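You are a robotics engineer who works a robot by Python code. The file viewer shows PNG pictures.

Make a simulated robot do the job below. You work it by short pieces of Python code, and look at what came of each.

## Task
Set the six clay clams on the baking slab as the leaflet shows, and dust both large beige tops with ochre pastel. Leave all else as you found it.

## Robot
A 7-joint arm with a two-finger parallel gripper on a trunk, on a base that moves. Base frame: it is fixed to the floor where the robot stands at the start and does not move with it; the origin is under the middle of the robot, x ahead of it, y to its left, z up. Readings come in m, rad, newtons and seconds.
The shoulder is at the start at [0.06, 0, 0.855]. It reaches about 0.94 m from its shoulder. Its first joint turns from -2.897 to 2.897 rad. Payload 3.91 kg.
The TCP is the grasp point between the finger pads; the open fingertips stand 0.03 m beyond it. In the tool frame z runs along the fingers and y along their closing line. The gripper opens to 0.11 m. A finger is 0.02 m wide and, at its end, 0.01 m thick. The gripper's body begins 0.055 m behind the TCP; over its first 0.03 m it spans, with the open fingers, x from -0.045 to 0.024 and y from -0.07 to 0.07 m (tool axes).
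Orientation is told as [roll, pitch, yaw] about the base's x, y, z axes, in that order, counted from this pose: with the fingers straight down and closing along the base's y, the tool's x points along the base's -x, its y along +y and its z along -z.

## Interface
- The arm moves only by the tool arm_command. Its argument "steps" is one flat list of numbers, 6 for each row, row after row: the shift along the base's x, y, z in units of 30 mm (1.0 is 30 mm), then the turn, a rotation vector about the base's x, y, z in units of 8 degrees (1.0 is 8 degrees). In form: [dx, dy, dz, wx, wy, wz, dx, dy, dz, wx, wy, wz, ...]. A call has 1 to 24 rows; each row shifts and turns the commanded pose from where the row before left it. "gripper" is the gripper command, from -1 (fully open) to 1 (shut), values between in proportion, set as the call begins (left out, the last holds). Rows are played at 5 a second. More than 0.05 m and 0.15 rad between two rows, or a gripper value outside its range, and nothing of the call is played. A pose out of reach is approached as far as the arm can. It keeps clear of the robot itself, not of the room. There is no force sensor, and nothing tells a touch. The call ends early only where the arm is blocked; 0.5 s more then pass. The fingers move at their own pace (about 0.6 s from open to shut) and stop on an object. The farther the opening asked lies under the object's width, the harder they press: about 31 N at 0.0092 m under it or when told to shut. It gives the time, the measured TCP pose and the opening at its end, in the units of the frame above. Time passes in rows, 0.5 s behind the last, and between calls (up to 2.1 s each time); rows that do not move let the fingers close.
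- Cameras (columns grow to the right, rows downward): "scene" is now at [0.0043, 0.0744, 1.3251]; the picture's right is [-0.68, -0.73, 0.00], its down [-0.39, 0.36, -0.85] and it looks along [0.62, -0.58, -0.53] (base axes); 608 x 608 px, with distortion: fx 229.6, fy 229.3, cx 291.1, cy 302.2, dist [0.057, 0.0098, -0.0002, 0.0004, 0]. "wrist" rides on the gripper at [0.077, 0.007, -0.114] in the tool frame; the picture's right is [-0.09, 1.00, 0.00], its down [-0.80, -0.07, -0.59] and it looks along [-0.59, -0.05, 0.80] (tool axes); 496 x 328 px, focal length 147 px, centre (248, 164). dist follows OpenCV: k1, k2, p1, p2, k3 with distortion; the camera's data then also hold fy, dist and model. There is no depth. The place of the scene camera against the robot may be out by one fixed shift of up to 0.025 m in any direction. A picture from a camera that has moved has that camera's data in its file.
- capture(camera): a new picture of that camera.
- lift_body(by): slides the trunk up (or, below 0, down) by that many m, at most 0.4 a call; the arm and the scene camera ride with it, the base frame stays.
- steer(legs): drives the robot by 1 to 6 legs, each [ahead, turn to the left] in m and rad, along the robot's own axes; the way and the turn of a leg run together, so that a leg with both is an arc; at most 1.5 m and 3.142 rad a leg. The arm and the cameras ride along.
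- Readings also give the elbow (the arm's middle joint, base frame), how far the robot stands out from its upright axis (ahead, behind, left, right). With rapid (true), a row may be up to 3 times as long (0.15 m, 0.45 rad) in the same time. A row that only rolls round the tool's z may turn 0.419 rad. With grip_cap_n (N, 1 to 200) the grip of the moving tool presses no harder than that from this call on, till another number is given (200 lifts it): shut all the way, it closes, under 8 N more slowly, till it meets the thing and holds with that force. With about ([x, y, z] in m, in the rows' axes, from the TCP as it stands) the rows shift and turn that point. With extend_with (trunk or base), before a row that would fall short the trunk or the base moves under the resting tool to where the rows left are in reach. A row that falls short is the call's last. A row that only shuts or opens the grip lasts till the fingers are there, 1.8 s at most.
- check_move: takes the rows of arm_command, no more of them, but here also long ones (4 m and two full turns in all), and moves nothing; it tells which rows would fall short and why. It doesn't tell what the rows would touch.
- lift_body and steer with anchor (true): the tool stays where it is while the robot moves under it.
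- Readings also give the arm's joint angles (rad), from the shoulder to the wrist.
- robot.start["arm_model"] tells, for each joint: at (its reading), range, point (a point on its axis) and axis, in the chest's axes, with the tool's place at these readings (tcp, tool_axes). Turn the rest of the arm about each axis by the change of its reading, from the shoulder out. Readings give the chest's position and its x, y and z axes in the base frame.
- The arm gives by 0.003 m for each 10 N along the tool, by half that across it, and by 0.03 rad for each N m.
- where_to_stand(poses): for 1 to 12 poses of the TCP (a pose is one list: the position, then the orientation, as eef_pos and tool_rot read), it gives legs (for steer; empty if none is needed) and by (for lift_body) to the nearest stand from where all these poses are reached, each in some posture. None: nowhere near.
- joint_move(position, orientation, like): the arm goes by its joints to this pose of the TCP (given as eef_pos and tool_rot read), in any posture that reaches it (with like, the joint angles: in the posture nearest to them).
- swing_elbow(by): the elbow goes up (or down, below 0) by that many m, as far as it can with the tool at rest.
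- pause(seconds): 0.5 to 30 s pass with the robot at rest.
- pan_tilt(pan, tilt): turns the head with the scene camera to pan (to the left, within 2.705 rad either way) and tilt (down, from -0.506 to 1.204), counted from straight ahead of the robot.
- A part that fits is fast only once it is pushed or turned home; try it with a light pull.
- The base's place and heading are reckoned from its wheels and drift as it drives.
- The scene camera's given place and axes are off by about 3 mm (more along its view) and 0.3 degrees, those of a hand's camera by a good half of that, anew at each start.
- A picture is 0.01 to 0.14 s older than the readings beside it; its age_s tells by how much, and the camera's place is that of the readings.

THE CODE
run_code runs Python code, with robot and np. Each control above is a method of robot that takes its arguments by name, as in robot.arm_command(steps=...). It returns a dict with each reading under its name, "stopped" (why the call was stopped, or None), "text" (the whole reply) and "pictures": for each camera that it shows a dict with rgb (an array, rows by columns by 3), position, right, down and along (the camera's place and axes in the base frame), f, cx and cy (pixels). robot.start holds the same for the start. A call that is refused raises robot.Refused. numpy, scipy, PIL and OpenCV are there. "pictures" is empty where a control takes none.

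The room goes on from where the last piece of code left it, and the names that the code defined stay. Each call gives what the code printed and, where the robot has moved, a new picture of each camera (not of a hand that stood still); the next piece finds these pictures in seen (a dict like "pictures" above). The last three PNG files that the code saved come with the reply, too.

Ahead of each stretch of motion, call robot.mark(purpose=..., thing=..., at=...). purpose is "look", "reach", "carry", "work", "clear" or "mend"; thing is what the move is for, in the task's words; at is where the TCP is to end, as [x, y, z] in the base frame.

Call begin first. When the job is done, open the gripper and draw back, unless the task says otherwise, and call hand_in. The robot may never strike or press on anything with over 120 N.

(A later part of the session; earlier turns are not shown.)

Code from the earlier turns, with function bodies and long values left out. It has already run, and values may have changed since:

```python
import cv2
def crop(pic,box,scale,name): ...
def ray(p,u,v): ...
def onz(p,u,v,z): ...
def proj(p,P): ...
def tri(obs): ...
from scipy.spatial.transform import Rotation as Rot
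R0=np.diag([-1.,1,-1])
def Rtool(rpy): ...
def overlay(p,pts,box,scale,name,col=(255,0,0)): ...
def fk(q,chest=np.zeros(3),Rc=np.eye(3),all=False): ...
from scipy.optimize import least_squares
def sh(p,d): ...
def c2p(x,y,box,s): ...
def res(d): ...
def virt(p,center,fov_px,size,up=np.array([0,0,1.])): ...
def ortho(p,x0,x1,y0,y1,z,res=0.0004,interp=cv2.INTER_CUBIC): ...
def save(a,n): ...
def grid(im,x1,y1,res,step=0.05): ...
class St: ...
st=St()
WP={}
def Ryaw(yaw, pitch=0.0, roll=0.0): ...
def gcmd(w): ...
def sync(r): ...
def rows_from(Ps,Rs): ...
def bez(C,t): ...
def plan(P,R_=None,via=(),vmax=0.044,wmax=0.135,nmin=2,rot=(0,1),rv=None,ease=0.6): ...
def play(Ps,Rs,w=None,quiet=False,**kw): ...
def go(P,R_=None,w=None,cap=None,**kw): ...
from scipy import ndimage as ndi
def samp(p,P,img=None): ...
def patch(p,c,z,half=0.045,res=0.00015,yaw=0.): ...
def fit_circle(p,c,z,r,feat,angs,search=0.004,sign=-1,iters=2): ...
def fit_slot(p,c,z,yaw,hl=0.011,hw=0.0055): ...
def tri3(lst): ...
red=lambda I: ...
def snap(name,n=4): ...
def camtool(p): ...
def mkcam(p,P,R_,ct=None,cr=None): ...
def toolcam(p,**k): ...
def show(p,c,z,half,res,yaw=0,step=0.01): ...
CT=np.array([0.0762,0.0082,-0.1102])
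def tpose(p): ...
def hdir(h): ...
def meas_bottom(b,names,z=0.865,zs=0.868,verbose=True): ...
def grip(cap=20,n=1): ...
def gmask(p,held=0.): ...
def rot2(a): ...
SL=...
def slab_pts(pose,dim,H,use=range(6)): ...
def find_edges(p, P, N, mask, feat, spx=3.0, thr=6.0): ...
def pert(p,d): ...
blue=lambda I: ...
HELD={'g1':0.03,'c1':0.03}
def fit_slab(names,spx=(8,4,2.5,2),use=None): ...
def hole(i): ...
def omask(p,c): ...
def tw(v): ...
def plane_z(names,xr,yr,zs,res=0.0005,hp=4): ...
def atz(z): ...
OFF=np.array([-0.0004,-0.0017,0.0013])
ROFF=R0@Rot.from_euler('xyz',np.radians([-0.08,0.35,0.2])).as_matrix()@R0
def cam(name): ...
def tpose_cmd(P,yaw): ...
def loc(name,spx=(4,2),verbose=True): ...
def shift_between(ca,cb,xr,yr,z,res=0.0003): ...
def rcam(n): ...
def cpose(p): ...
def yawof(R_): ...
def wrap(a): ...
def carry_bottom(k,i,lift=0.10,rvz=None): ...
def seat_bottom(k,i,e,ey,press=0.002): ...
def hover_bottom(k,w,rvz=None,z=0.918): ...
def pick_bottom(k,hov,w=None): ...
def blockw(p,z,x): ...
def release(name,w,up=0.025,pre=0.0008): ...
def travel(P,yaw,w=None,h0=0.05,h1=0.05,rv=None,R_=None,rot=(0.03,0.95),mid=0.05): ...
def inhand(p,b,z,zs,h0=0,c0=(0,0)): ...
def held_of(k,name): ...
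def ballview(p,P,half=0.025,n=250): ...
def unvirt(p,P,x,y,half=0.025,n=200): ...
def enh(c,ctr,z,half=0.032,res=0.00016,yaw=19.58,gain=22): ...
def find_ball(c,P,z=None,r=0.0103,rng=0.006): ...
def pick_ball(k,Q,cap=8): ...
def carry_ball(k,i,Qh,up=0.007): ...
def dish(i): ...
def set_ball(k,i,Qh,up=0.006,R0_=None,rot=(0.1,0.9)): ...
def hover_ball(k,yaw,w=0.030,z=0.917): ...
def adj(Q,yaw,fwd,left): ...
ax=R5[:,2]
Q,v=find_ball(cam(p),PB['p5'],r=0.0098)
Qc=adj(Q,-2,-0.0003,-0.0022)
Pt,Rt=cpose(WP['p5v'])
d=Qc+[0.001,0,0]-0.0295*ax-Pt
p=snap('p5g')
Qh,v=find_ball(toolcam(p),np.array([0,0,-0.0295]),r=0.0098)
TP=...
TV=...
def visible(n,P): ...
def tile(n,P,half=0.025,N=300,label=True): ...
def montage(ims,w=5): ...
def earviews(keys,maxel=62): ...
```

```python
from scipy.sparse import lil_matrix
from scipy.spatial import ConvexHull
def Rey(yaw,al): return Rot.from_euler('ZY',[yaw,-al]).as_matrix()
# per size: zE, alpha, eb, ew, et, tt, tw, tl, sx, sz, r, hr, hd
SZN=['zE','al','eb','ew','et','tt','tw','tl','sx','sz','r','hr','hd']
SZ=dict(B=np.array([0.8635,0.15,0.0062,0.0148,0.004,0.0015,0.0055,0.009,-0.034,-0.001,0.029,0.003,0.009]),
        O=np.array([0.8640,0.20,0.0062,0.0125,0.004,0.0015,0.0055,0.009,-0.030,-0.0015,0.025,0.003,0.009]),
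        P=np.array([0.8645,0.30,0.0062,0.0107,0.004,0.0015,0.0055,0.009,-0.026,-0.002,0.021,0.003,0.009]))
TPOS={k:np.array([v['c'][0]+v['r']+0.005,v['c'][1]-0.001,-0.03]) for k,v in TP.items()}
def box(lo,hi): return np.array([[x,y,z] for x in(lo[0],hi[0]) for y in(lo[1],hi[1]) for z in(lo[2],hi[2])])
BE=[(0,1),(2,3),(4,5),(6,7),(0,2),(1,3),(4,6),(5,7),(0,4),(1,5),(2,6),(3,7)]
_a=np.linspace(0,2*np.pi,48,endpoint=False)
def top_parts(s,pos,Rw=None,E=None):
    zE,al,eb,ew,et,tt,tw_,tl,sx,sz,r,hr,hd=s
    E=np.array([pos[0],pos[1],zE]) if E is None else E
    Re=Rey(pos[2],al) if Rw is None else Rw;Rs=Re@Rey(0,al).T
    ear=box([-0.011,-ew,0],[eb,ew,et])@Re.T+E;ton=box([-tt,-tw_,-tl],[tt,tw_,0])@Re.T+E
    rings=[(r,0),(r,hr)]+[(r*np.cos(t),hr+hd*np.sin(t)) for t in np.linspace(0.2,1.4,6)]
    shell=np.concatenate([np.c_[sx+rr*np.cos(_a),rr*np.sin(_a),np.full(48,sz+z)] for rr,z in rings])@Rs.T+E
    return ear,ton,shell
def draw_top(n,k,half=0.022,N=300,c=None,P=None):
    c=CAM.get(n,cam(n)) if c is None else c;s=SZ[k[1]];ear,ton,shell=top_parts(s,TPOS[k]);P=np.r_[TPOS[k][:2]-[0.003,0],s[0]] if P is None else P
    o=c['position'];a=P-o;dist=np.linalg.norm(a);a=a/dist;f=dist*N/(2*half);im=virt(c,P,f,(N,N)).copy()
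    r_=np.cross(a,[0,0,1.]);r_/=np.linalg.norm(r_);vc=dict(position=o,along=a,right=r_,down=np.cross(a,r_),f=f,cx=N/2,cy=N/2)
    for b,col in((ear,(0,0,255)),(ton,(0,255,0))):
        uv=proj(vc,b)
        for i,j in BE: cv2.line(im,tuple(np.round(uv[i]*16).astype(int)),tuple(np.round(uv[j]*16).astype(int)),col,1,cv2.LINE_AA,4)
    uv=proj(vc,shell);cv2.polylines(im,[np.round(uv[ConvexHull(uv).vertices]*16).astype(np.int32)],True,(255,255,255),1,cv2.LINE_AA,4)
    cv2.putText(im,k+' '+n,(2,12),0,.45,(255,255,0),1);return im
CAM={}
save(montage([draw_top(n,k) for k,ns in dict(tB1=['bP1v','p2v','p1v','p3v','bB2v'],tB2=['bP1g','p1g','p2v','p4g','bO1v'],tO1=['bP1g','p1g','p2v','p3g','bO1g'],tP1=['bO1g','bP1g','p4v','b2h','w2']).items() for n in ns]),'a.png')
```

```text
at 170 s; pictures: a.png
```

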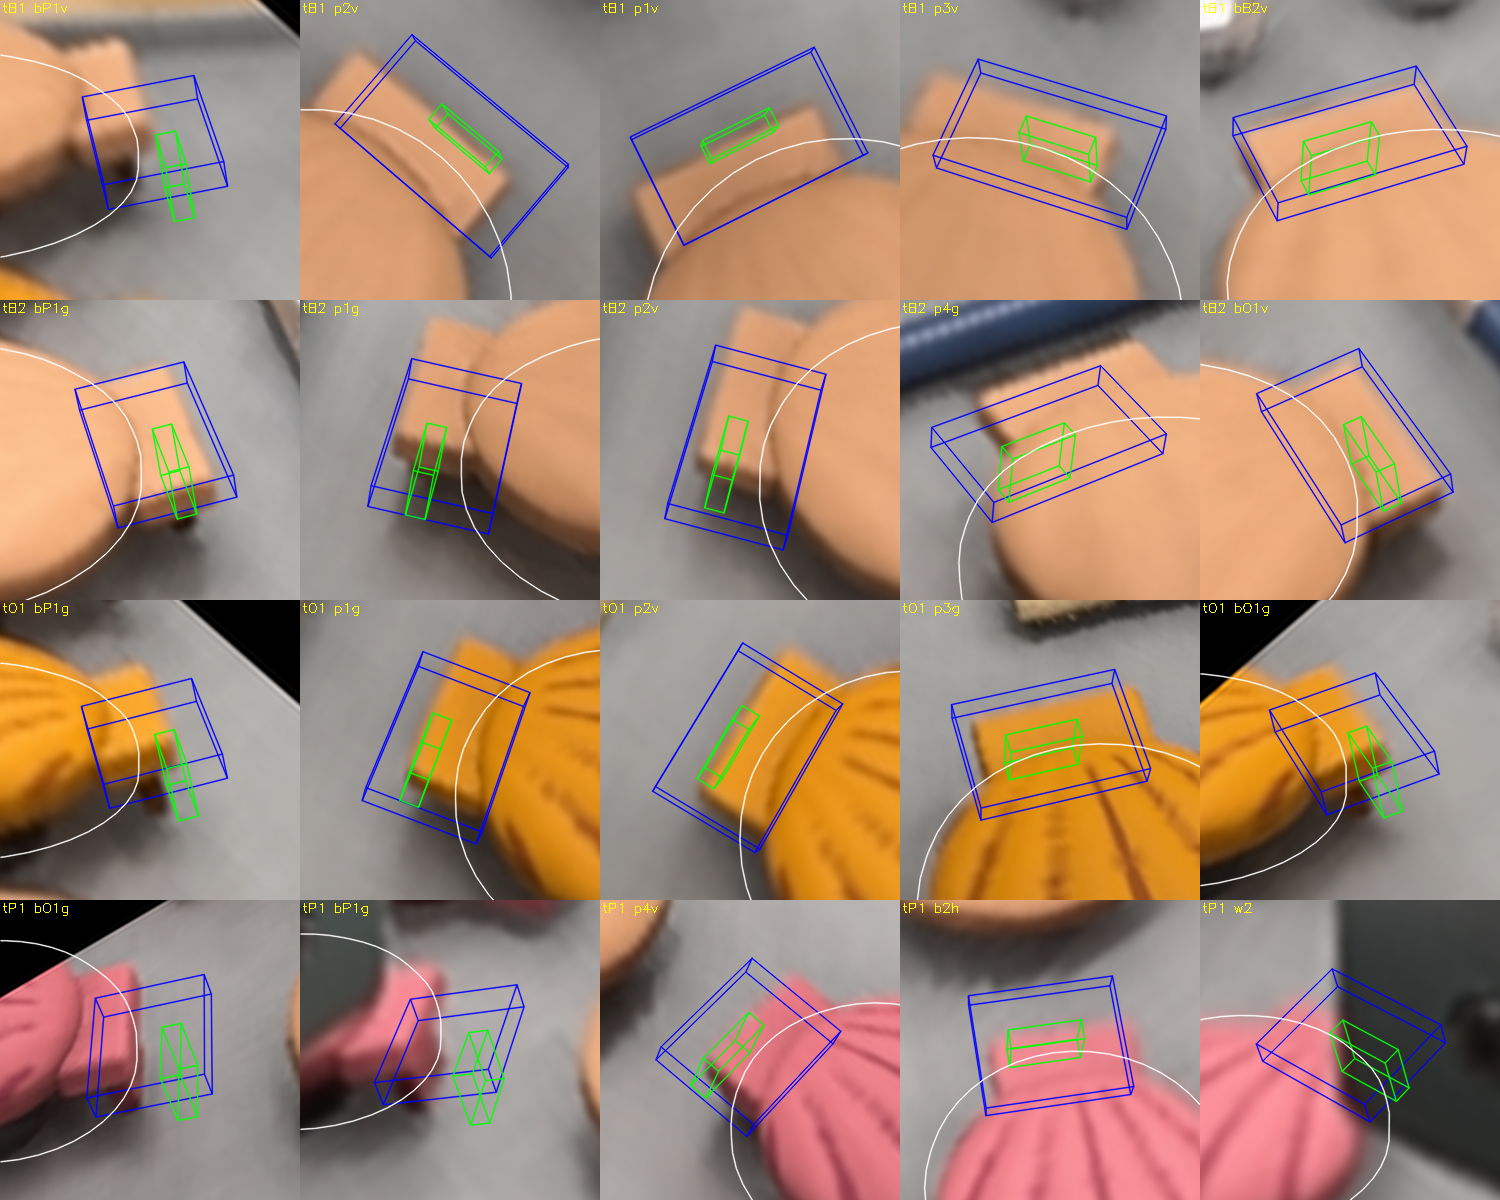

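```python
for k in SZ: SZ[k][0]=0.8675;SZ[k][2]=0.005;SZ[k][8]+=0.001
for k in TPOS: TPOS[k][0]-=0.0055
TRAY=np.array([0.7235,0.165,-0.033,0.155,0.195,0.861]);PAN=np.array([0.621,0.2085,0.8635,0.0235]);MAT=np.array([0.559,-0.081,-0.033,0.26])
def static_pts(tray,pan,mat):
    P=[];Tn=[]
    Rz=rot2(tray[2])
    for ax_ in(0,1):
        for s in(1,-1):
            for t in np.linspace(-.9,.9,30):
                v=np.zeros(2);v[ax_]=s*tray[3+ax_];v[1-ax_]=t*tray[4-ax_];n=np.zeros(2);n[ax_]=s
                P.append([*(tray[:2]+Rz@v),tray[5]]);Tn.append([*(Rz@n),0])
    for a in _a: P.append([pan[0]+pan[3]*np.cos(a),pan[1]+pan[3]*np.sin(a),pan[2]]);Tn.append([np.cos(a),np.sin(a),0])
    Rz=rot2(mat[2])
    for t in np.linspace(0.005,0.25,20): P.append([*(mat[:2]+Rz@[t,0]),0.8476]);Tn.append([*(Rz@[0,1]),0])
    for t in np.linspace(0.005,0.16,10):
        P.append([*(mat[:2]+Rz@[0,-t]),0.8476]);Tn.append([*(Rz@[-1,0]),0]);P.append([*(mat[:2]+Rz@[mat[3],-t]),0.8476]);Tn.append([*(Rz@[1,0]),0])
    return np.array(P),np.array(Tn)
KIND=np.r_[np.zeros(120),np.ones(48),2*np.ones(40)].astype(int)
def prof(img,uv,n2,s):
    Q=uv[:,None]+s[None,:,None]*n2[:,None];h,w=img.shape[:2];Qc=np.clip(np.nan_to_num(Q),0,[w-1,h-1])
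    return Q,Qc,np.stack([ndi.map_coordinates(img[...,c],[Qc[...,1],Qc[...,0]],order=3,mode='nearest',prefilter=False) for c in range(3)],-1)
SPL={}
def spl(n):
    if n not in SPL: SPL[n]=np.stack([ndi.spline_filter(WP[n]['rgb'][...,c].astype(float),3,mode='nearest') for c in range(3)],-1)
    return SPL[n]
def edge_search(n,mask,uv,n2,sp,wdir=None,thr=8):
    s=np.arange(-sp-1.5,sp+1.51,0.125);Q,Qc,C=prof(spl(n),uv,n2,s)
    ok=(np.abs(Q-Qc).max((1,2))<1e-6)&(Q[...,0].min(1)>1)&(Q[...,1].min(1)>1)&(Q[...,0].max(1)<494)&(mask[Qc[...,1].round().astype(int),Qc[...,0].round().astype(int)].max(1)==0)
    ci=C[:,:6].mean(1);co=C[:,-6:].mean(1)
    W=(ci-co) if wdir is None else np.broadcast_to(wdir,ci.shape);W=W/(np.linalg.norm(W,axis=1)[:,None]+1e-9)
    F=(C*W[:,None]).sum(-1);G=-ndi.gaussian_filter1d(F,4,axis=1,order=1,mode='nearest')*8;G[:,:12]=-1e9;G[:,-12:]=-1e9
    k=G.argmax(1);ok&=(k>12)&(k<len(s)-13)&(G.max(1)>thr)
    return Q[np.arange(len(uv)),k],ok,ci,co
def sat(c): return (c[:,0]-np.minimum(c[:,1],c[:,2]))/(c[:,0]+15)
def sil_samples(c,parts,step=1.0):
    V=np.concatenate(parts);offs=np.cumsum([0]+[len(x) for x in parts])
    if ((V-c['position'])@c['along']).min()<0.02: return None
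    uv=proj(c,V)
    if uv[:,0].max()<0 or uv[:,0].min()>496 or uv[:,1].max()<0 or uv[:,1].min()>328: return None
    Hs=[ConvexHull(uv[offs[j]:offs[j+1]]) for j in range(len(parts))];I=[];J=[];T=[];N=[];K=[]
    for j,H in enumerate(Hs):
        vs=H.vertices+offs[j]
        for a,b in zip(vs,np.roll(vs,-1)):
            d=uv[b]-uv[a];L=np.linalg.norm(d);nn=np.array([d[1],-d[0]])/max(L,1e-9)
            ts=[0.5] if j==2 else (np.arange(int(L/step))+0.5)/max(int(L/step),1)
            for t in ts:
                if j<2 and min(t,1-t)*L<(0.9 if j==0 else 0.6): continue
                q=uv[a]+t*d
                if any(j2!=j and min((H2.equations[:,:2]@(q+m*nn)+H2.equations[:,2]).max() for m in(0,1.2))<0.7 for j2,H2 in enumerate(Hs)): continue
                I.append(a);J.append(b);T.append(t);N.append(nn);K.append(j)
    if not I: return None
    return np.array(I),np.array(J),np.array(T)[:,None],np.array(N),np.array(K)
DV={}
def ba(names,tops,sps,free_shape=True):
    global TRAY,PAN,MAT
    cs=[cam(n) for n in names];ms=[gmask(WP[n],HELD.get(n,0)) for n in names];nv=len(names)
    x=np.r_[TRAY,PAN,MAT,np.concatenate([SZ[k] for k in'BOP']),np.concatenate([TPOS[k] for k in tops]),np.concatenate([DV.get(n,np.zeros(6)) for n in names])];x0=x.copy();o1=14;o2=o1+39;o3=o2+3*len(tops)
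    def unpack(x):
        sz={k:x[o1+13*i:o1+13*i+13] for i,k in enumerate('BOP')}
        return static_pts(x[:6],x[6:10],x[10:14]),[top_parts(sz[k[1]],x[o2+3*i:o2+3*i+3]) for i,k in enumerate(tops)]
    for sp in sps:
        (P,Nn),parts=unpack(x);OB=[]
        for i,n in enumerate(names):
            c=pert(cs[i],x[o3+6*i:o3+6*i+6]);fr=((P-c['position'])@c['along'])>0.03
            uv=np.nan_to_num(proj(c,P));t2=np.nan_to_num(proj(c,P+np.cross(Nn,[0,0,1.])*1e-4))-uv;t2/=np.linalg.norm(t2,axis=1)[:,None]+1e-12;n2=np.c_[-t2[:,1],t2[:,0]];n2*=np.sign(((proj(c,P+Nn*1e-4)-uv)*n2).sum(1))[:,None]
            wd=np.array([[-1,0,1.],[1,0.3,-1],[-1,0.3,0]])[KIND];q,ok,ci,co=edge_search(n,ms[i],uv,n2,sp,wd,thr=6)
            ok&=fr&np.where(KIND==0,(sat(ci)<0.12)&(sat(co)>0.2)&(((P-c['position'])*Nn).sum(1)>0),True)
            idx=np.where(ok)[0];ob=[(idx,idx,np.zeros((len(idx),1)),q[ok],n2[ok],np.full(len(idx),0.7))];off=len(P)
            for pa in parts:
                S=sil_samples(c,pa);V=np.concatenate(pa)
                if S is not None:
                    I,J,T,N,K=S;uv=proj(c,V[I]*(1-T)+V[J]*T)
                    q,ok,ci,co=edge_search(n,ms[i],uv,N,sp,np.array([1,-0.3,-0.7]) if sp>2 else None,thr=5);ok&=(sat(co)<0.2)&(sat(ci)>(0.2 if sp>1.1 else 0.1))
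                    ob.append((I[ok]+off,J[ok]+off,T[ok],q[ok],N[ok],np.where(K[ok]==2,0.5,1.0)))
                off+=len(V)
            OB.append([np.concatenate(z) for z in zip(*ob)])
        sg=np.r_[[.01,.01,.05,.01,.01,.01],[.01]*4,[.01,.01,.05,.02],np.tile([.01,.2,.004,.003,.002,.0004,.0008,.002,.005,.004,.002,.002,.003],3)*(1 if free_shape else 0.01),np.tile([.02,.02,.1],len(tops)),np.tile([.0012]*3+[.003]*3,nv)]
        xp=x0.copy();xp[o3:]=0
        def f(x):
            (P,Nn),parts=unpack(x);V=np.concatenate([P]+[np.concatenate(pa) for pa in parts]);out=[]
            for i in range(nv):
                I,J,T,q,N,w=OB[i];out.append(((proj(pert(cs[i],x[o3+6*i:o3+6*i+6]),V[I]*(1-T)+V[J]*T)-q)*N).sum(1)*w/(0.35 if sp<2 else 0.8))
            return np.concatenate(out+[(x-xp)/sg])
        ln=[len(o_[0]) for o_ in OB];Sp=lil_matrix((sum(ln)+len(x),len(x)),dtype=int);r0=0
        for i in range(nv): Sp[r0:r0+ln[i],:o3]=1;Sp[r0:r0+ln[i],o3+6*i:o3+6*i+6]=1;r0+=ln[i]
        for it in range(3):
            r=f(x);Jm=np.zeros((len(r),len(x)))
            for j in range(o3): xx=x.copy();xx[j]+=1e-6;Jm[:,j]=(f(xx)-r)/1e-6
            for j in range(6):
                xx=x.copy();xx[o3+j::6]+=1e-6;dr=(f(xx)-r)/1e-6;r0=0
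                for i in range(nv): Jm[r0:r0+ln[i],o3+6*i+j]=dr[r0:r0+ln[i]];r0+=ln[i];Jm[sum(ln)+o3+6*i+j,o3+6*i+j]=1/sg[o3+6*i+j]
            w=1/(1+r**2);w[sum(ln):]=1;A=Jm.T@(Jm*w[:,None]);x=x-np.linalg.solve(A,Jm.T@(r*w))
        print('sp',sp,'n',sum(ln),'med px',np.median(np.abs(r[:sum(ln)]))*(0.35 if sp<2 else 0.8))
    TRAY,PAN,MAT=x[:6],x[6:10],x[10:14];sd=np.sqrt(np.diag(np.linalg.inv(A)))
    for i,k in enumerate('BOP'): SZ[k]=x[o1+13*i:o1+13*i+13].copy();print(k,dict(zip(SZN,np.round(SZ[k]*1000,1).tolist())),'sd al',round(sd[o1+13*i+1],3))
    for i,k in enumerate(tops): TPOS[k]=x[o2+3*i:o2+3*i+3].copy();print(k,np.round(TPOS[k],4))
    for i,n in enumerate(names): DV[n]=x[o3+6*i:o3+6*i+6].copy();CAM[n]=pert(cs[i],DV[n])
    print(np.round(TRAY,4),np.round(PAN,4),np.round(MAT,4))
    return ln
import time;t0=time.time()
ln=ba(TV,list(TP),(6,5,3,2.5));print(time.time()-t0)
for n,l in zip(TV,ln): print(n,l,np.round(DV[n]*1000,1))
VW=dict(tB1=['bP1v','p2v','p1v','p3v','bB2v'],tB2=['bP1g','p1g','p2v','p4g','bO1v'],tO1=['bP1g','p1g','p2v','p3g','bO1g'],tP1=['bO1g','bP1g','p4v','b2h','bO1v'])
save(montage([draw_top(n,k) for k,ns in VW.items() for n in ns]),'a.png')
```

```text
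sp 6 n 5314 med px 0.13848101273574032
sp 5 n 5813 med px 0.10646737471943513
sp 3 n 5944 med px 0.11157018521098681
sp 2.5 n 5980 med px 0.11412899982534969
B {'zE': 867.0, 'al': 222.7, 'eb': 4.6, 'ew': 14.2, 'et': 4.3, 'tt': 1.5, 'tw': 5.2, 'tl': 5.2, 'sx': -32.9, 'sz': 0.7, 'r': 28.9, 'hr': 2.9, 'hd': 7.6} sd al 0.019
O {'zE': 867.1, 'al': 258.8, 'eb': 4.8, 'ew': 12.0, 'et': 4.0, 'tt': 1.5, 'tw': 5.2, 'tl': 6.0, 'sx': -28.4, 'sz': -0.5, 'r': 24.5, 'hr': 3.9, 'hd': 7.9} sd al 0.021
P {'zE': 866.6, 'al': 338.3, 'eb': 4.6, 'ew': 9.9, 'et': 5.1, 'tt': 1.8, 'tw': 5.5, 'tl': 9.7, 'sx': -24.5, 'sz': -0.1, 'r': 20.7, 'hr': 4.1, 'hd': 8.4} sd al 0.02
tB1 [ 0.8115  0.308  -0.0393]
tO1 [ 0.8041  0.2302 -0.0364]
tB2 [ 0.8058  0.1522 -0.0382]
tO2 [ 0.7983  0.0747 -0.0385]
tP1 [ 0.7176  0.1554 -0.0361]
tP2 [ 0.7146  0.0777 -0.0408]
[ 0.7212  0.1663 -0.0379  0.1549  0.195   0.8608] [0.62   0.2094 0.865  0.023 ] [ 0.5577 -0.0803 -0.0373  0.2694]
11.43985891342163
w1 256 [ 0.3  1.5  0.6  1.4  0.2 -0.7]
w2 197 [ 0.4  0.8  0.6  0.7 -0.9 -0.9]
g1 161 [ 0.2 -1.4  0.  -2.  -1.1 -1.4]
b2h 272 [ 0.5  0.2 -0.9 -0.5  0.4 -0.5]
bO2g 265 [ 0.6  0.6 -1.  -1.2  1.6  2.1]
bB2v 91 [ 0.3  1.  -0.3  0.6 -0.6  1.6]
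bB2g 94 [ 0.3  1.1 -0.2  0.5 -0.6  1.8]
bO1v 383 [ 0.5 -0.5 -0.1 -0.6  0.8 -2.1]
bO1g 395 [ 0.6 -1.4  2.3 -6.4 -0.2 -0.4]
bP1v 394 [ 1.6  0.6 -0.4 -3.9 -1.  -2.3]
bP1g 371 [ 1.3  1.  -0.3 -4.  -2.2  1.7]
bP2v 240 [-0.6 -0.5 -0.6  0.   0.4  1.1]
bP2g 205 [-0.3  0.4  0.1  0.1  0.4  0.1]
p6v 94 [-0.2 -0.6 -0.3  0.6  0.3  0.2]
p6g 73 [ 0.1 -0.7 -0.3  2.1  0.9 -1.4]
p4v 345 [-1.7 -0.2 -0.5 -1.3  1.  -2.5]
p4g 239 [-0.7 -0.4 -0.7  0.5  0.3  0.5]
p3v 203 [ 0.  -0.5 -0.2  0.2  1.1 -1.8]
p3g 209 [ 0.1 -0.5  0.1 -0.   1.4  0.5]
p2v 349 [ 0.1 -0.3 -0.3  1.   0.2 -0.4]
p2g 342 [-0.4 -0.5 -0.5  0.9  0.  -0.8]
p1v 314 [ 0.3  0.2 -0.9 -2.5 -0.7 -0.7]
p1g 279 [-0.5  0.2 -1.1 -1.4 -0.1 -1.8]
p5v 103 [-1.4 -0.3 -0.3  0.3  1.6 -1.4]
p5g 106 [-1.2  0.2  0.5 -1.3 -0.2  0.7]
at 170 s; pictures: a.png
```

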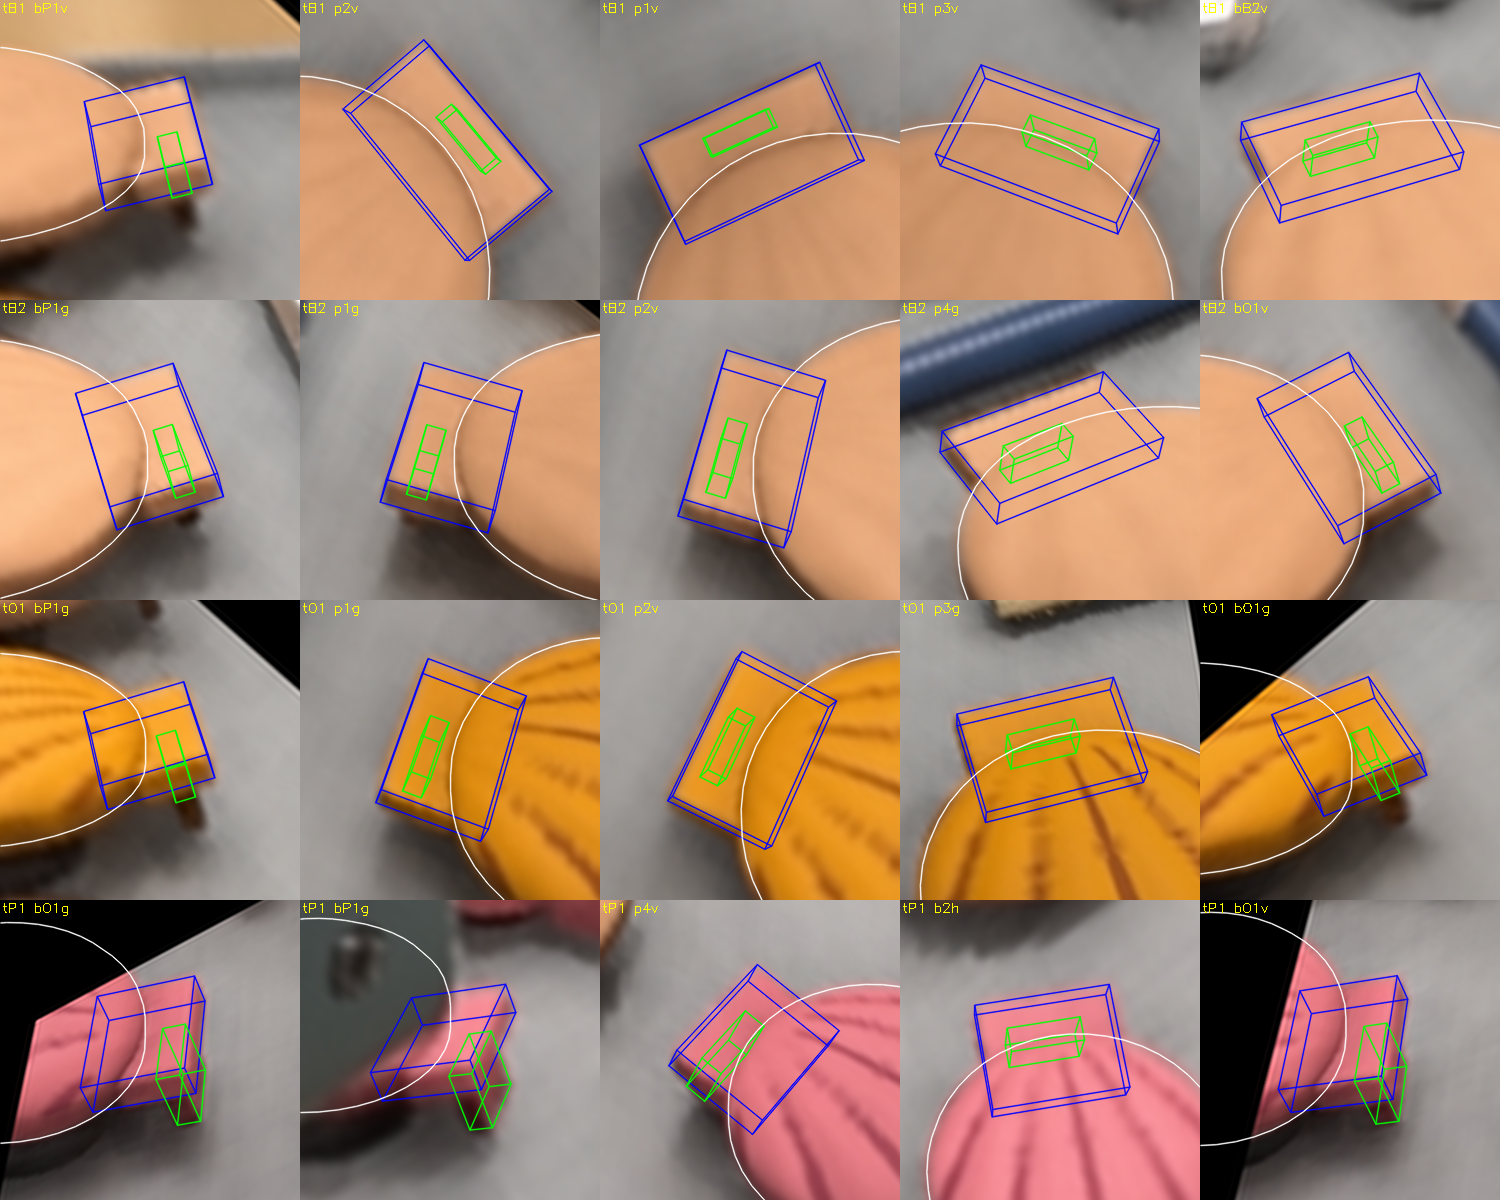

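```python
for k in 'BOP': SZ[k][7]=0.0105;SZ[k][5]=0.0015;SZ[k][6]=0.0055;SZ[k][4]=0.0044;SZ[k][2]+=0.0002;SZ[k][3]+=0.0003
ln=ba(TV,list(TP),(1.5,1.0,1.0,0.75))
VW=dict(tB1=['bP1v','bP1g'],tB2=['bP1g','p1g','bP1v'],tO1=['bP1g','bP1v','bO1g'],tO2=['p2g','p2v','p1v'],tP1=['bO1g','bP1g','bO1v'],tP2=['bP1g'])
save(montage([draw_top(n,k,half=0.014) for k,ns in VW.items() for n in ns]),'a.png')
```

```text
sp 1.5 n 5642 med px 0.09707033197352583
sp 1.0 n 5307 med px 0.09310355801106983
sp 1.0 n 5304 med px 0.09396850452626353
sp 0.75 n 5128 med px 0.08909291492373918
B {'zE': 865.6, 'al': 222.2, 'eb': 4.5, 'ew': 13.8, 'et': 5.5, 'tt': 1.7, 'tw': 5.3, 'tl': 10.1, 'sx': -33.0, 'sz': 4.4, 'r': 28.8, 'hr': 0.3, 'hd': 7.0} sd al 0.009
O {'zE': 866.3, 'al': 253.7, 'eb': 4.6, 'ew': 12.3, 'et': 4.1, 'tt': 1.7, 'tw': 5.4, 'tl': 10.8, 'sx': -28.9, 'sz': 0.3, 'r': 24.8, 'hr': 3.0, 'hd': 7.9} sd al 0.01
P {'zE': 865.9, 'al': 346.5, 'eb': 4.7, 'ew': 9.9, 'et': 5.3, 'tt': 1.8, 'tw': 5.9, 'tl': 9.7, 'sx': -24.9, 'sz': 0.2, 'r': 20.9, 'hr': 3.5, 'hd': 9.0} sd al 0.01
tB1 [ 0.8118  0.3083 -0.0363]
tO1 [ 0.8046  0.2304 -0.0317]
tB2 [ 0.806   0.1521 -0.0343]
tO2 [ 0.7988  0.0743 -0.0419]
tP1 [ 0.7177  0.1552 -0.0393]
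tP2 [ 0.7147  0.0774 -0.0412]
[ 0.7212  0.1663 -0.0381  0.1549  0.1953  0.8606] [0.6199 0.2094 0.8648 0.023 ] [ 0.5572 -0.0808 -0.0358  0.2702]
at 170 s; pictures: a.png
```

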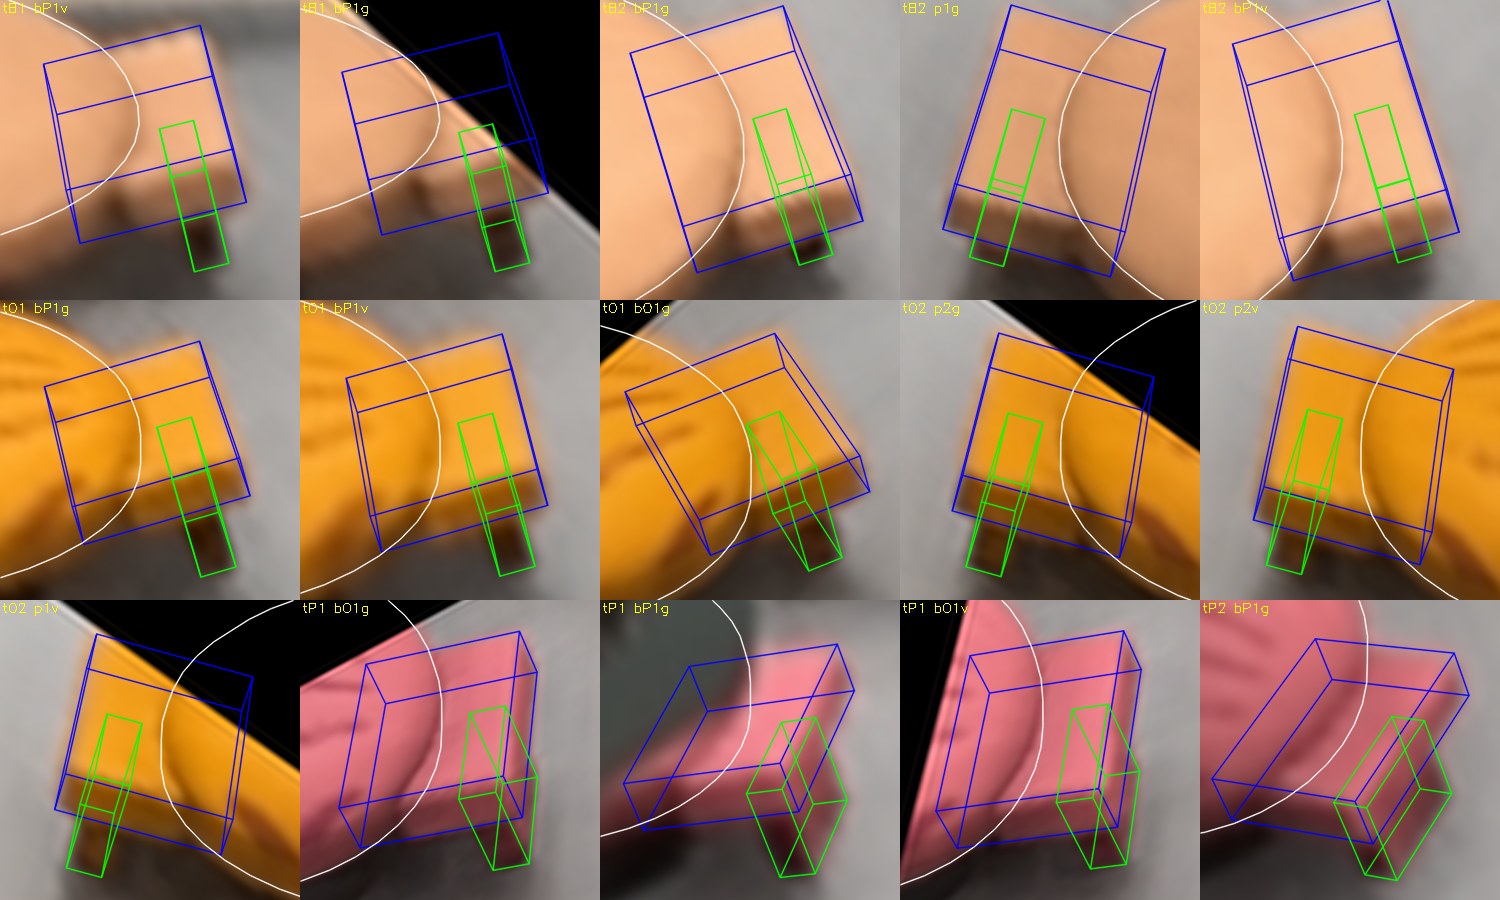

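```python
DS_={0:0.029,1:0.033,2:0.025,3:0.033,4:0.025,5:0.029}
def slot_edges(n,c,S,sp=1.0):
    # S: x,y,z,yaw,hx,hy
    P=[];N=[]
    for s in(1,-1):
        for t in np.linspace(-.8,.8,9): P.append([s,t]);N.append([-s,0])
        for t in(-.4,0,.4): P.append([t,s]);N.append([0,-s])
    P=np.array(P);N=np.array(N)
    def pts(S): return np.c_[(P*S[4:6])@rot2(S[3]).T+S[:2],np.full(len(P),S[2])]
    Pw=pts(S);Nw=np.c_[N@rot2(S[3]).T,np.zeros(len(N))]
    if ((Pw-c['position'])@c['along']).min()<0.03: return pts,None,None,np.zeros(len(P),bool)
    uv=proj(c,Pw);t2=proj(c,Pw+np.cross(Nw,[0,0,1.])*1e-4)-uv;t2/=np.linalg.norm(t2,axis=1)[:,None];n2=np.c_[-t2[:,1],t2[:,0]];n2*=np.sign(((proj(c,Pw+Nw*1e-4)-uv)*n2).sum(1))[:,None]
    q,ok,ci,co=edge_search(n,WP[n].get('mask',gmask(WP[n],HELD.get(n,0))),uv,n2,sp,np.array([1,0.4,0.2]),thr=12)
    return pts,q,n2,ok
SLOT={}
def fit_slot3(i,names,S=None,fixz=False,verbose=True):
    S=np.r_[hole(i)+DS_[i]*hdir(19.58),0.8755,SL['pose'][2],0.0022,0.0061] if S is None else S.copy();S0_=S.copy()
    for sp in(2,1.2,1):
        E=[(n,WP[n]['cam2'])+slot_edges(n,WP[n]['cam2'],S,sp) for n in names];E=[e for e in E if e[5].sum()>=10]
        if not E: return None
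        sg=np.array([.005,.005,1e-5 if fixz else .002,.1,.0005,.0005])
        f=lambda S:np.concatenate([((proj(c,pts(S)[ok])-q[ok])*n2[ok]).sum(1)/0.3 for n,c,pts,q,n2,ok in E]+[(S-S0_)/sg])
        S=least_squares(f,S,loss='soft_l1',x_scale=[1e-3]*3+[.03,1e-3,1e-3]).x
    if verbose: print(i,[e[0] for e in E],'rel',np.round(rot2(-SL['pose'][2])@(S[:2]-hole(i))*1000,2),'z',S[2].round(4),'yaw',np.degrees(S[3]).round(1),'size',np.round(S[4:]*2000,1))
    return S
SV=['r2','p6h','p6r','p4h','p4r','p3h','p3r','p2h','p2r','p1h','p1r','p5h','p5r']
for i in range(6):
    SLOT[i]=fit_slot3(i,SV)
    print('    ',[(n,np.round(rot2(-SL['pose'][2])@(S[:2]-hole(i))*1000,1).tolist()) for n in SV for S in [fit_slot3(i,[n],SLOT[i],True,False)] if S is not None])
```

```text
0 ['r2', 'p4r', 'p3h', 'p3r', 'p1h', 'p1r'] rel [28.42  0.16] z 0.8744 yaw 19.7 size [ 4.2 12.6]
     [('r2', [28.5, -0.0]), ('p4r', [28.4, 0.3]), ('p3h', [28.6, 0.2]), ('p3r', [28.4, -0.1]), ('p1h', [28.2, 0.3]), ('p1r', [28.4, 0.3])]
1 ['r2', 'p4h', 'p4r', 'p3r', 'p1h', 'p1r'] rel [32.67 -0.43] z 0.8747 yaw 20.1 size [ 4.  12.6]
     [('r2', [32.8, -0.4]), ('p4h', [33.1, -0.2]), ('p4r', [33.1, -0.4]), ('p3r', [32.3, -0.6]), ('p1h', [32.5, -0.5]), ('p1r', [32.5, -0.2])]
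2 ['r2', 'p4h', 'p4r', 'p3h', 'p3r', 'p1r'] rel [24.79  1.12] z 0.8744 yaw 20.3 size [ 4.2 12.3]
     [('r2', [24.7, 1.1]), ('p4h', [24.8, 1.3]), ('p4r', [24.8, 1.0]), ('p3h', [24.9, 1.2]), ('p3r', [24.8, 1.2]), ('p1r', [24.8, 1.1])]
3 ['r2', 'p6r', 'p4h', 'p4r', 'p3h', 'p3r', 'p2h', 'p2r', 'p1h', 'p1r', 'p5h', 'p5r'] rel [33.25 -0.86] z 0.8745 yaw 19.8 size [ 4.5 12.7]
     [('r2', [33.1, -1.0]), ('p6r', [33.4, -0.9]), ('p4h', [33.3, -0.7]), ('p4r', [33.4, -0.7]), ('p3h', [33.4, -0.8]), ('p3r', [33.3, -1.0]), ('p2h', [33.2, -0.8]), ('p2r', [33.5, -0.8]), ('p1h', [33.1, -0.9]), ('p1r', [33.1, -1.0]), ('p5h', [33.3, -1.0]), ('p5r', [33.4, -1.0])]
4 ['r2', 'p6h', 'p6r', 'p4h', 'p4r', 'p3h', 'p3r', 'p2r', 'p1h', 'p1r', 'p5h', 'p5r'] rel [24.23 -0.32] z 0.8744 yaw 20.1 size [ 4.7 12.7]
     [('r2', [24.2, -0.4]), ('p6h', [24.4, -0.0]), ('p6r', [24.5, -0.0]), ('p4h', [24.2, -0.2]), ('p4r', [24.3, -0.2]), ('p3h', [24.3, -0.1]), ('p3r', [24.2, -0.5]), ('p2r', [24.5, -0.1]), ('p1h', [24.2, -0.3]), ('p1r', [24.1, -0.4]), ('p5h', [24.3, -0.6]), ('p5r', [24.4, -0.6])]
5 ['r2', 'p6h', 'p6r', 'p4h', 'p4r', 'p3h', 'p3r', 'p2h', 'p2r', 'p1h', 'p1r', 'p5r'] rel [29.03  0.17] z 0.8745 yaw 19.5 size [ 4.7 12.5]
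     [('r2', [29.0, 0.1]), ('p6h', [28.9, 0.3]), ('p6r', [29.2, 0.3]), ('p4h', [29.0, 0.2]), ('p4r', [28.9, 0.1]), ('p3h', [29.0, 0.2]), ('p3r', [29.0, 0.0]), ('p2h', [29.1, 0.4]), ('p2r', [29.1, 0.2]), ('p1h', [29.2, 0.1]), ('p1r', [29.0, 0.2]), ('p5r', [28.9, 0.1])]
at 170 s; pictures: none, as the robot has not moved
```

```python
import inspect
for k,ew,et in(('B',0.0144,0.0043),('O',0.0124,0.0043),('P',0.0104,0.0043)):
    SZ[k][3]=ew;SZ[k][4]=et;SZ[k][0]=0.8663;SZ[k][7]=0.0105;SZ[k][6]=0.0055;SZ[k][5]=0.0017
SZ['B'][9:]=[0.002,0.0288,0.002,0.0075]
ln=ba(TV,list(TP),(1.0,0.75),free_shape=False)
ONTRAY=list(TP)
def loc_tray(n,tops=None,sps=(3,1.5,1.0),verbose=True):
    tops=ONTRAY if tops is None else tops;c0=cam(n);m=gmask(WP[n],HELD.get(n,0));d=np.zeros(6)
    P,Nn=static_pts(TRAY,PAN,MAT);parts=[top_parts(SZ[k[1]],TPOS[k]) for k in tops]
    for sp in sps:
        c=pert(c0,d);fr=((P-c['position'])@c['along'])>0.03
        uv=np.nan_to_num(proj(c,P));t2=np.nan_to_num(proj(c,P+np.cross(Nn,[0,0,1.])*1e-4))-uv;t2/=np.linalg.norm(t2,axis=1)[:,None]+1e-12;n2=np.c_[-t2[:,1],t2[:,0]];n2*=np.sign(((proj(c,P+Nn*1e-4)-uv)*n2).sum(1))[:,None]
        q,ok,ci,co=edge_search(n,m,uv,n2,sp,np.array([[-1,0,1.],[1,0.3,-1],[-1,0.3,0]])[KIND],thr=6)
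        ok&=fr&np.where(KIND==0,(sat(ci)<0.12)&(sat(co)>0.2)&(((P-c['position'])*Nn).sum(1)>0),True)
        ob=[(P[ok],q[ok],n2[ok],np.full(ok.sum(),0.7))]
        for pa in parts:
            S=sil_samples(c,pa);V=np.concatenate(pa)
            if S is None: continue
            I,J,T,N,K=S;X=V[I]*(1-T)+V[J]*T;q,ok,ci,co=edge_search(n,m,proj(c,X),N,sp,np.array([1,-0.3,-0.7]) if sp>2 else None,thr=5);ok&=(sat(co)<0.2)&(sat(ci)>(0.2 if sp>1.1 else 0.1))
            ob.append((X[ok],q[ok],N[ok],np.where(K[ok]==2,0.5,1.0)))
        X,q,N,w=[np.concatenate(z) for z in zip(*ob)]
        o=least_squares(lambda d:np.r_[((proj(pert(c0,d),X)-q)*N).sum(1)*w/0.35,d/np.array([.0012]*3+[.003]*3)],d,loss='cauchy',x_scale=1e-3);d=o.x
    c2=pert(c0,d);Rt=Rot.from_rotvec(d[3:]).as_matrix()@cpose(WP[n])[1];Pt=c2['position']-Rt@CT
    WP[n].update(cam2=c2,Pt=Pt,Rt=Rt);CAM[n]=c2
    if verbose: print('loc_tray',n,len(X),'d',np.round(d*1000,1),'res',np.round(np.median(np.abs(o.fun[:-6]))*.35,2),'TCP',np.round(Pt,4))
    return Pt,Rt
XO=dict(B=0.0048,O=0.0055,P=0.0065);ZO=0.0338;NAME=dict(B='beige top shell',O='ochre top shell',P='pink top shell')
def grasp_top(k):
    s=SZ[k[1]];Re=Rey(TPOS[k][2],s[1]);E=np.r_[TPOS[k][:2],s[0]];return E+Re@[XO[k[1]],0,ZO],Re
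def hover_top(k,h=0.022):
    G,Re=grasp_top(k);robot.mark(purpose="reach", thing=NAME[k[1]], at=[float(x) for x in G])
    Pg=G+h*Re[:,2]-OFF;Rg=Re@R0@ROFF.T
    go(Pg,Rg,via=[st.P+[0,0,0.05],0.5*(st.P+Pg)+[0,0,0.05],Pg+0.05*Re[:,2]],rot=(0.03,0.9),w=2*SZ[k[1]][3]+0.010)
    p=snap(k+'v');Pt,Rt=loc_tray(k+'v');print('hand frame offset to grasp mm',np.round(Re.T@(G-Pt)*1000,1),'rot mrad',np.round(Rot.from_matrix(Re.T@Rt@R0).as_rotvec()*1000,1))
    save(np.hstack([draw_top(k+'v',k,half=0.05,N=600,P=np.r_[TPOS[k][:2]-[0.015,0],0.868])]),'a.png')
hover_top('tO2')
```

```text
sp 1.0 n 5339 med px 0.0974682018175761
sp 0.75 n 5158 med px 0.09897248719534371
B {'zE': 866.4, 'al': 222.4, 'eb': 4.5, 'ew': 14.3, 'et': 4.3, 'tt': 1.7, 'tw': 5.5, 'tl': 10.5, 'sx': -32.9, 'sz': 2.0, 'r': 28.8, 'hr': 2.0, 'hd': 7.5} sd al 0.002
O {'zE': 866.1, 'al': 254.2, 'eb': 4.6, 'ew': 12.3, 'et': 4.3, 'tt': 1.7, 'tw': 5.5, 'tl': 10.5, 'sx': -28.9, 'sz': 0.4, 'r': 24.8, 'hr': 3.0, 'hd': 7.9} sd al 0.002
P {'zE': 866.3, 'al': 345.6, 'eb': 4.8, 'ew': 10.4, 'et': 4.3, 'tt': 1.7, 'tw': 5.5, 'tl': 10.5, 'sx': -24.9, 'sz': 0.1, 'r': 20.9, 'hr': 3.5, 'hd': 9.0} sd al 0.002
tB1 [ 0.8121  0.3084 -0.0379]
tO1 [ 0.8051  0.2305 -0.0305]
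tB2 [ 0.8063  0.152  -0.0349]
tO2 [ 0.7992  0.074  -0.0432]
tP1 [ 0.7178  0.1552 -0.0396]
tP2 [ 0.7147  0.0771 -0.0523]
[ 0.7213  0.1663 -0.038   0.1553  0.1956  0.8606] [0.6198 0.2093 0.8649 0.023 ] [ 0.5571 -0.0813 -0.0357  0.2707]
t 174.1 n 17 eef [0.7891, 0.0775, 0.9214] err mm [-1.8  1.4  1.2] mrad [-1.  5. -3.] w 0.0345 q [-0.171, 0.4, 0.298, 1.979, -0.419, 0.586, 0.787] stop None
loc_tray tO2v 412 d [-0.7  0.9 -1.1 -1.   0.4 -0.7] res 0.13 TCP [0.7899 0.0768 0.9209]
hand frame offset to grasp mm [  0.8  -2.3 -21.6] rot mrad [-1.1  0.3 -2.7]
at 174 s; pictures: scene, wrist, a.png
```

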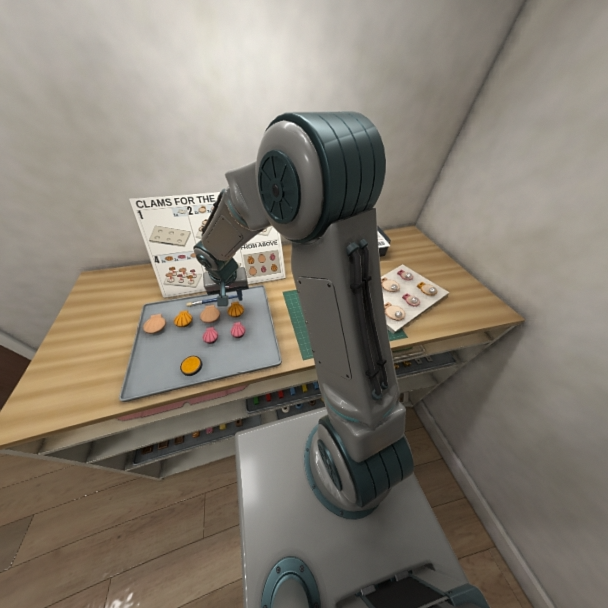

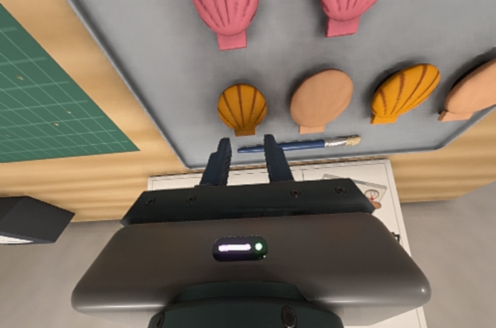

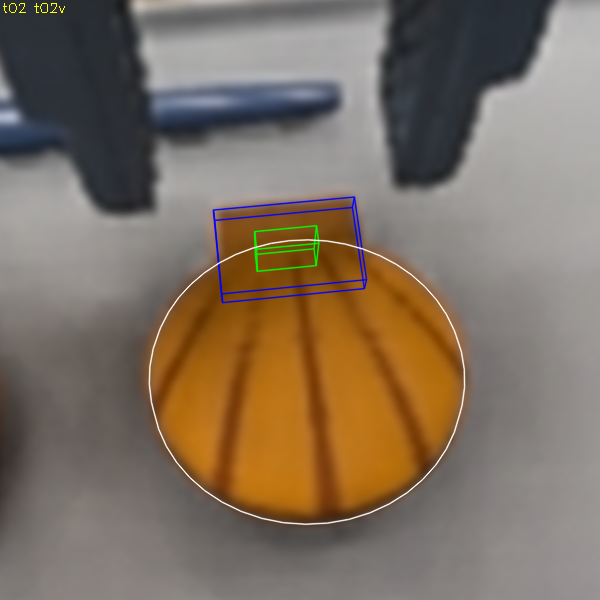

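```python
def fmask(p):
    q=toolcam(p);m=np.zeros(p['rgb'].shape[:2],np.uint8);h=p['w']/2+0.0008
    for s in (1,-1):
        P=np.array([[x,s*(h+y),z] for x in(-.0097,.0105) for y,z in((0,-.0302),(0.009,-.0302),(0.016,-0.012),(0,0.05),(0.02,0.05))])
        cv2.fillConvexPoly(m,cv2.convexHull(np.round(proj(q,P)).astype(np.int32)),1)
    return m
def fit_held(n,k,E0,R0_,sg=(.001,.001,.0003,.01,.01,.02),sps=(2.5,1.2,1.0),verbose=True):
    q0=toolcam(WP[n]);m=fmask(WP[n]);s=SZ[k[1]];d=np.zeros(6)
    parts=lambda d:top_parts(s,[0,0,0],Rot.from_rotvec(d[3:]).as_matrix()@R0_,E0+d[:3])
    for sp in sps:
        pa=parts(d);I,J,T,N,K=sil_samples(q0,pa);V=np.concatenate(pa)
        q,ok,ci,co=edge_search(n,m,proj(q0,V[I]*(1-T)+V[J]*T),N,sp,np.array([1,-0.3,-0.7]) if sp>2 else None,thr=3);ok&=(sat(ci)>sat(co)+0.08)
        def f(d):
            V=np.concatenate(parts(d));return np.r_[(((proj(q0,V[I]*(1-T)+V[J]*T)-q)*N).sum(1)*np.where(K==2,0.5,1.0))[ok]/0.35,d/np.array(sg)]
        o=least_squares(f,d,loss='cauchy',x_scale=[1e-3]*3+[1e-2]*3);d=o.x
    E=E0+d[:3];Rh=Rot.from_rotvec(d[3:]).as_matrix()@R0_;tip=E+Rh@[0,0,-s[7]]
    if verbose: print('held',n,'n',[(ok&(K==j)).sum() for j in range(3)],'E',np.round(E*1000,2),'rot deg',np.round(Rot.from_matrix(Rh).as_rotvec(degrees=True),2),'tip',np.round(tip*1000,2),'res',np.round(np.median(np.abs(o.fun[:-6]))*.35,2))
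    return E,Rh
def draw_held(n,k,E,Rh,half=0.042,N=600):
    q0=toolcam(WP[n]);P=np.array([-0.025,0,-0.028]);o=q0['position'];a=P-o;dist=np.linalg.norm(a);a=a/dist;f=dist*N/(2*half);im=virt(q0,P,f,(N,N),up=np.array([1.,0,0])).copy()
    r_=np.cross(a,[1.,0,0]);r_/=np.linalg.norm(r_);vc=dict(position=o,along=a,right=r_,down=np.cross(a,r_),f=f,cx=N/2,cy=N/2)
    if E is not None:
        ear,ton,shell=top_parts(SZ[k[1]],[0,0,0],Rh,E);uv=proj(vc,ear)
        for t in np.linspace(0,1,12): cv2.circle(im,tuple(np.round(uv[5]*(1-t)+uv[7]*t).astype(int)),1,(0,255,255),-1)
        uv=proj(vc,shell)
        for v in ConvexHull(uv).vertices: cv2.circle(im,tuple(np.round(uv[v]).astype(int)),1,(255,255,255),-1)
    cv2.putText(im,n,(2,12),0,.45,(255,255,0),1);return im
HP={}
def pick_top(k,cap=30):
    G,Re=grasp_top(k);d=G-WP[k+'v']['Pt'];assert np.abs((Re.T@d)[:2]).max()<0.005
    go(st.P+d,via=[st.P+d+0.013*Re[:,2]],vmax=0.011);p=snap(k+'o');Pt,Rt=loc_tray(k+'o');e=Re.T@(Pt-G);print('at grasp, hand frame mm',np.round(e*1000,1))
    if abs(e[2])>0.0007 or abs(e[1])>0.001 or e[0]<-0.001:
        play([st.P-Re@e],[st.R]);p=snap(k+'o');Pt,Rt=loc_tray(k+'o');e=Re.T@(Pt-G);print('at grasp, hand frame mm',np.round(e*1000,1))
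    r=grip(cap);ONTRAY.remove(k);HELD[k+'g']=0.065;p=snap(k+'g');Pt,Rt=loc_tray(k+'g');H=Rt@R0
    E0=H.T@(np.r_[TPOS[k][:2],SZ[k[1]][0]]-Pt);Rh=H.T@Re;print('predicted in hand',np.round(E0*1000,2),np.round(Rot.from_matrix(Rh).as_rotvec(degrees=True),2),'w',r['grip_width'])
    E,Rh=fit_held(k+'g',k,E0,Rh);HP[k]=(E,Rh);save(np.hstack([draw_held(k+'o',k,None,None),draw_held(k+'g',k,E,Rh)]),'a.png')
pick_top('tO2')
```

```text
t 174.9 n 2 eef [0.7958, 0.0733, 0.9003] err mm [-1.2 -0.2  0.8] mrad [-1.  3. -8.] w 0.0345 q [-0.183, 0.443, 0.272, 1.979, -0.445, 0.545, 0.81] stop None
loc_tray tO2o 417 d [-0.1  0.1 -0.2  0.5  1.4 -3.1] res 0.17 TCP [0.7964 0.0728 0.9007]
at grasp, hand frame mm [ 0.5 -1.3  0.4]
t 175.2 n 1 eef [0.7959, 0.0757, 0.9016] err mm [-0.8  0.8  2.6] mrad [-1.  2. -8.] w 0.0345 q [-0.185, 0.443, 0.271, 1.977, -0.445, 0.545, 0.813] stop None
loc_tray tO2o 417 d [-0.4 -0.6 -0.   1.   1.3 -4.2] res 0.17 TCP [0.7964 0.0728 0.9007]
at grasp, hand frame mm [ 0.5 -1.3  0.4]
t 175.8 n 1 eef [0.7959, 0.0757, 0.9016] err mm [-0.8  0.8  2.6] mrad [-3.  3. -9.] w 0.0239 q [-0.187, 0.445, 0.271, 1.977, -0.445, 0.545, 0.813] stop None
loc_tray tO2g 342 d [-0.5  0.7 -0.1  0.7  0.8 -4.1] res 0.14 TCP [0.7964 0.0741 0.9007]
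predicted in hand [ -5.99   0.06 -34.15] [ 0.08 -0.04  0.55] w 0.0239
held tO2g n [np.int64(20), np.int64(0), np.int64(38)] E [ -5.91  -0.2  -34.23] rot deg [0.26 3.4  0.5 ] tip [ -6.53  -0.16 -44.71] res 0.1
at 176 s; pictures: scene, wrist, a.png
```

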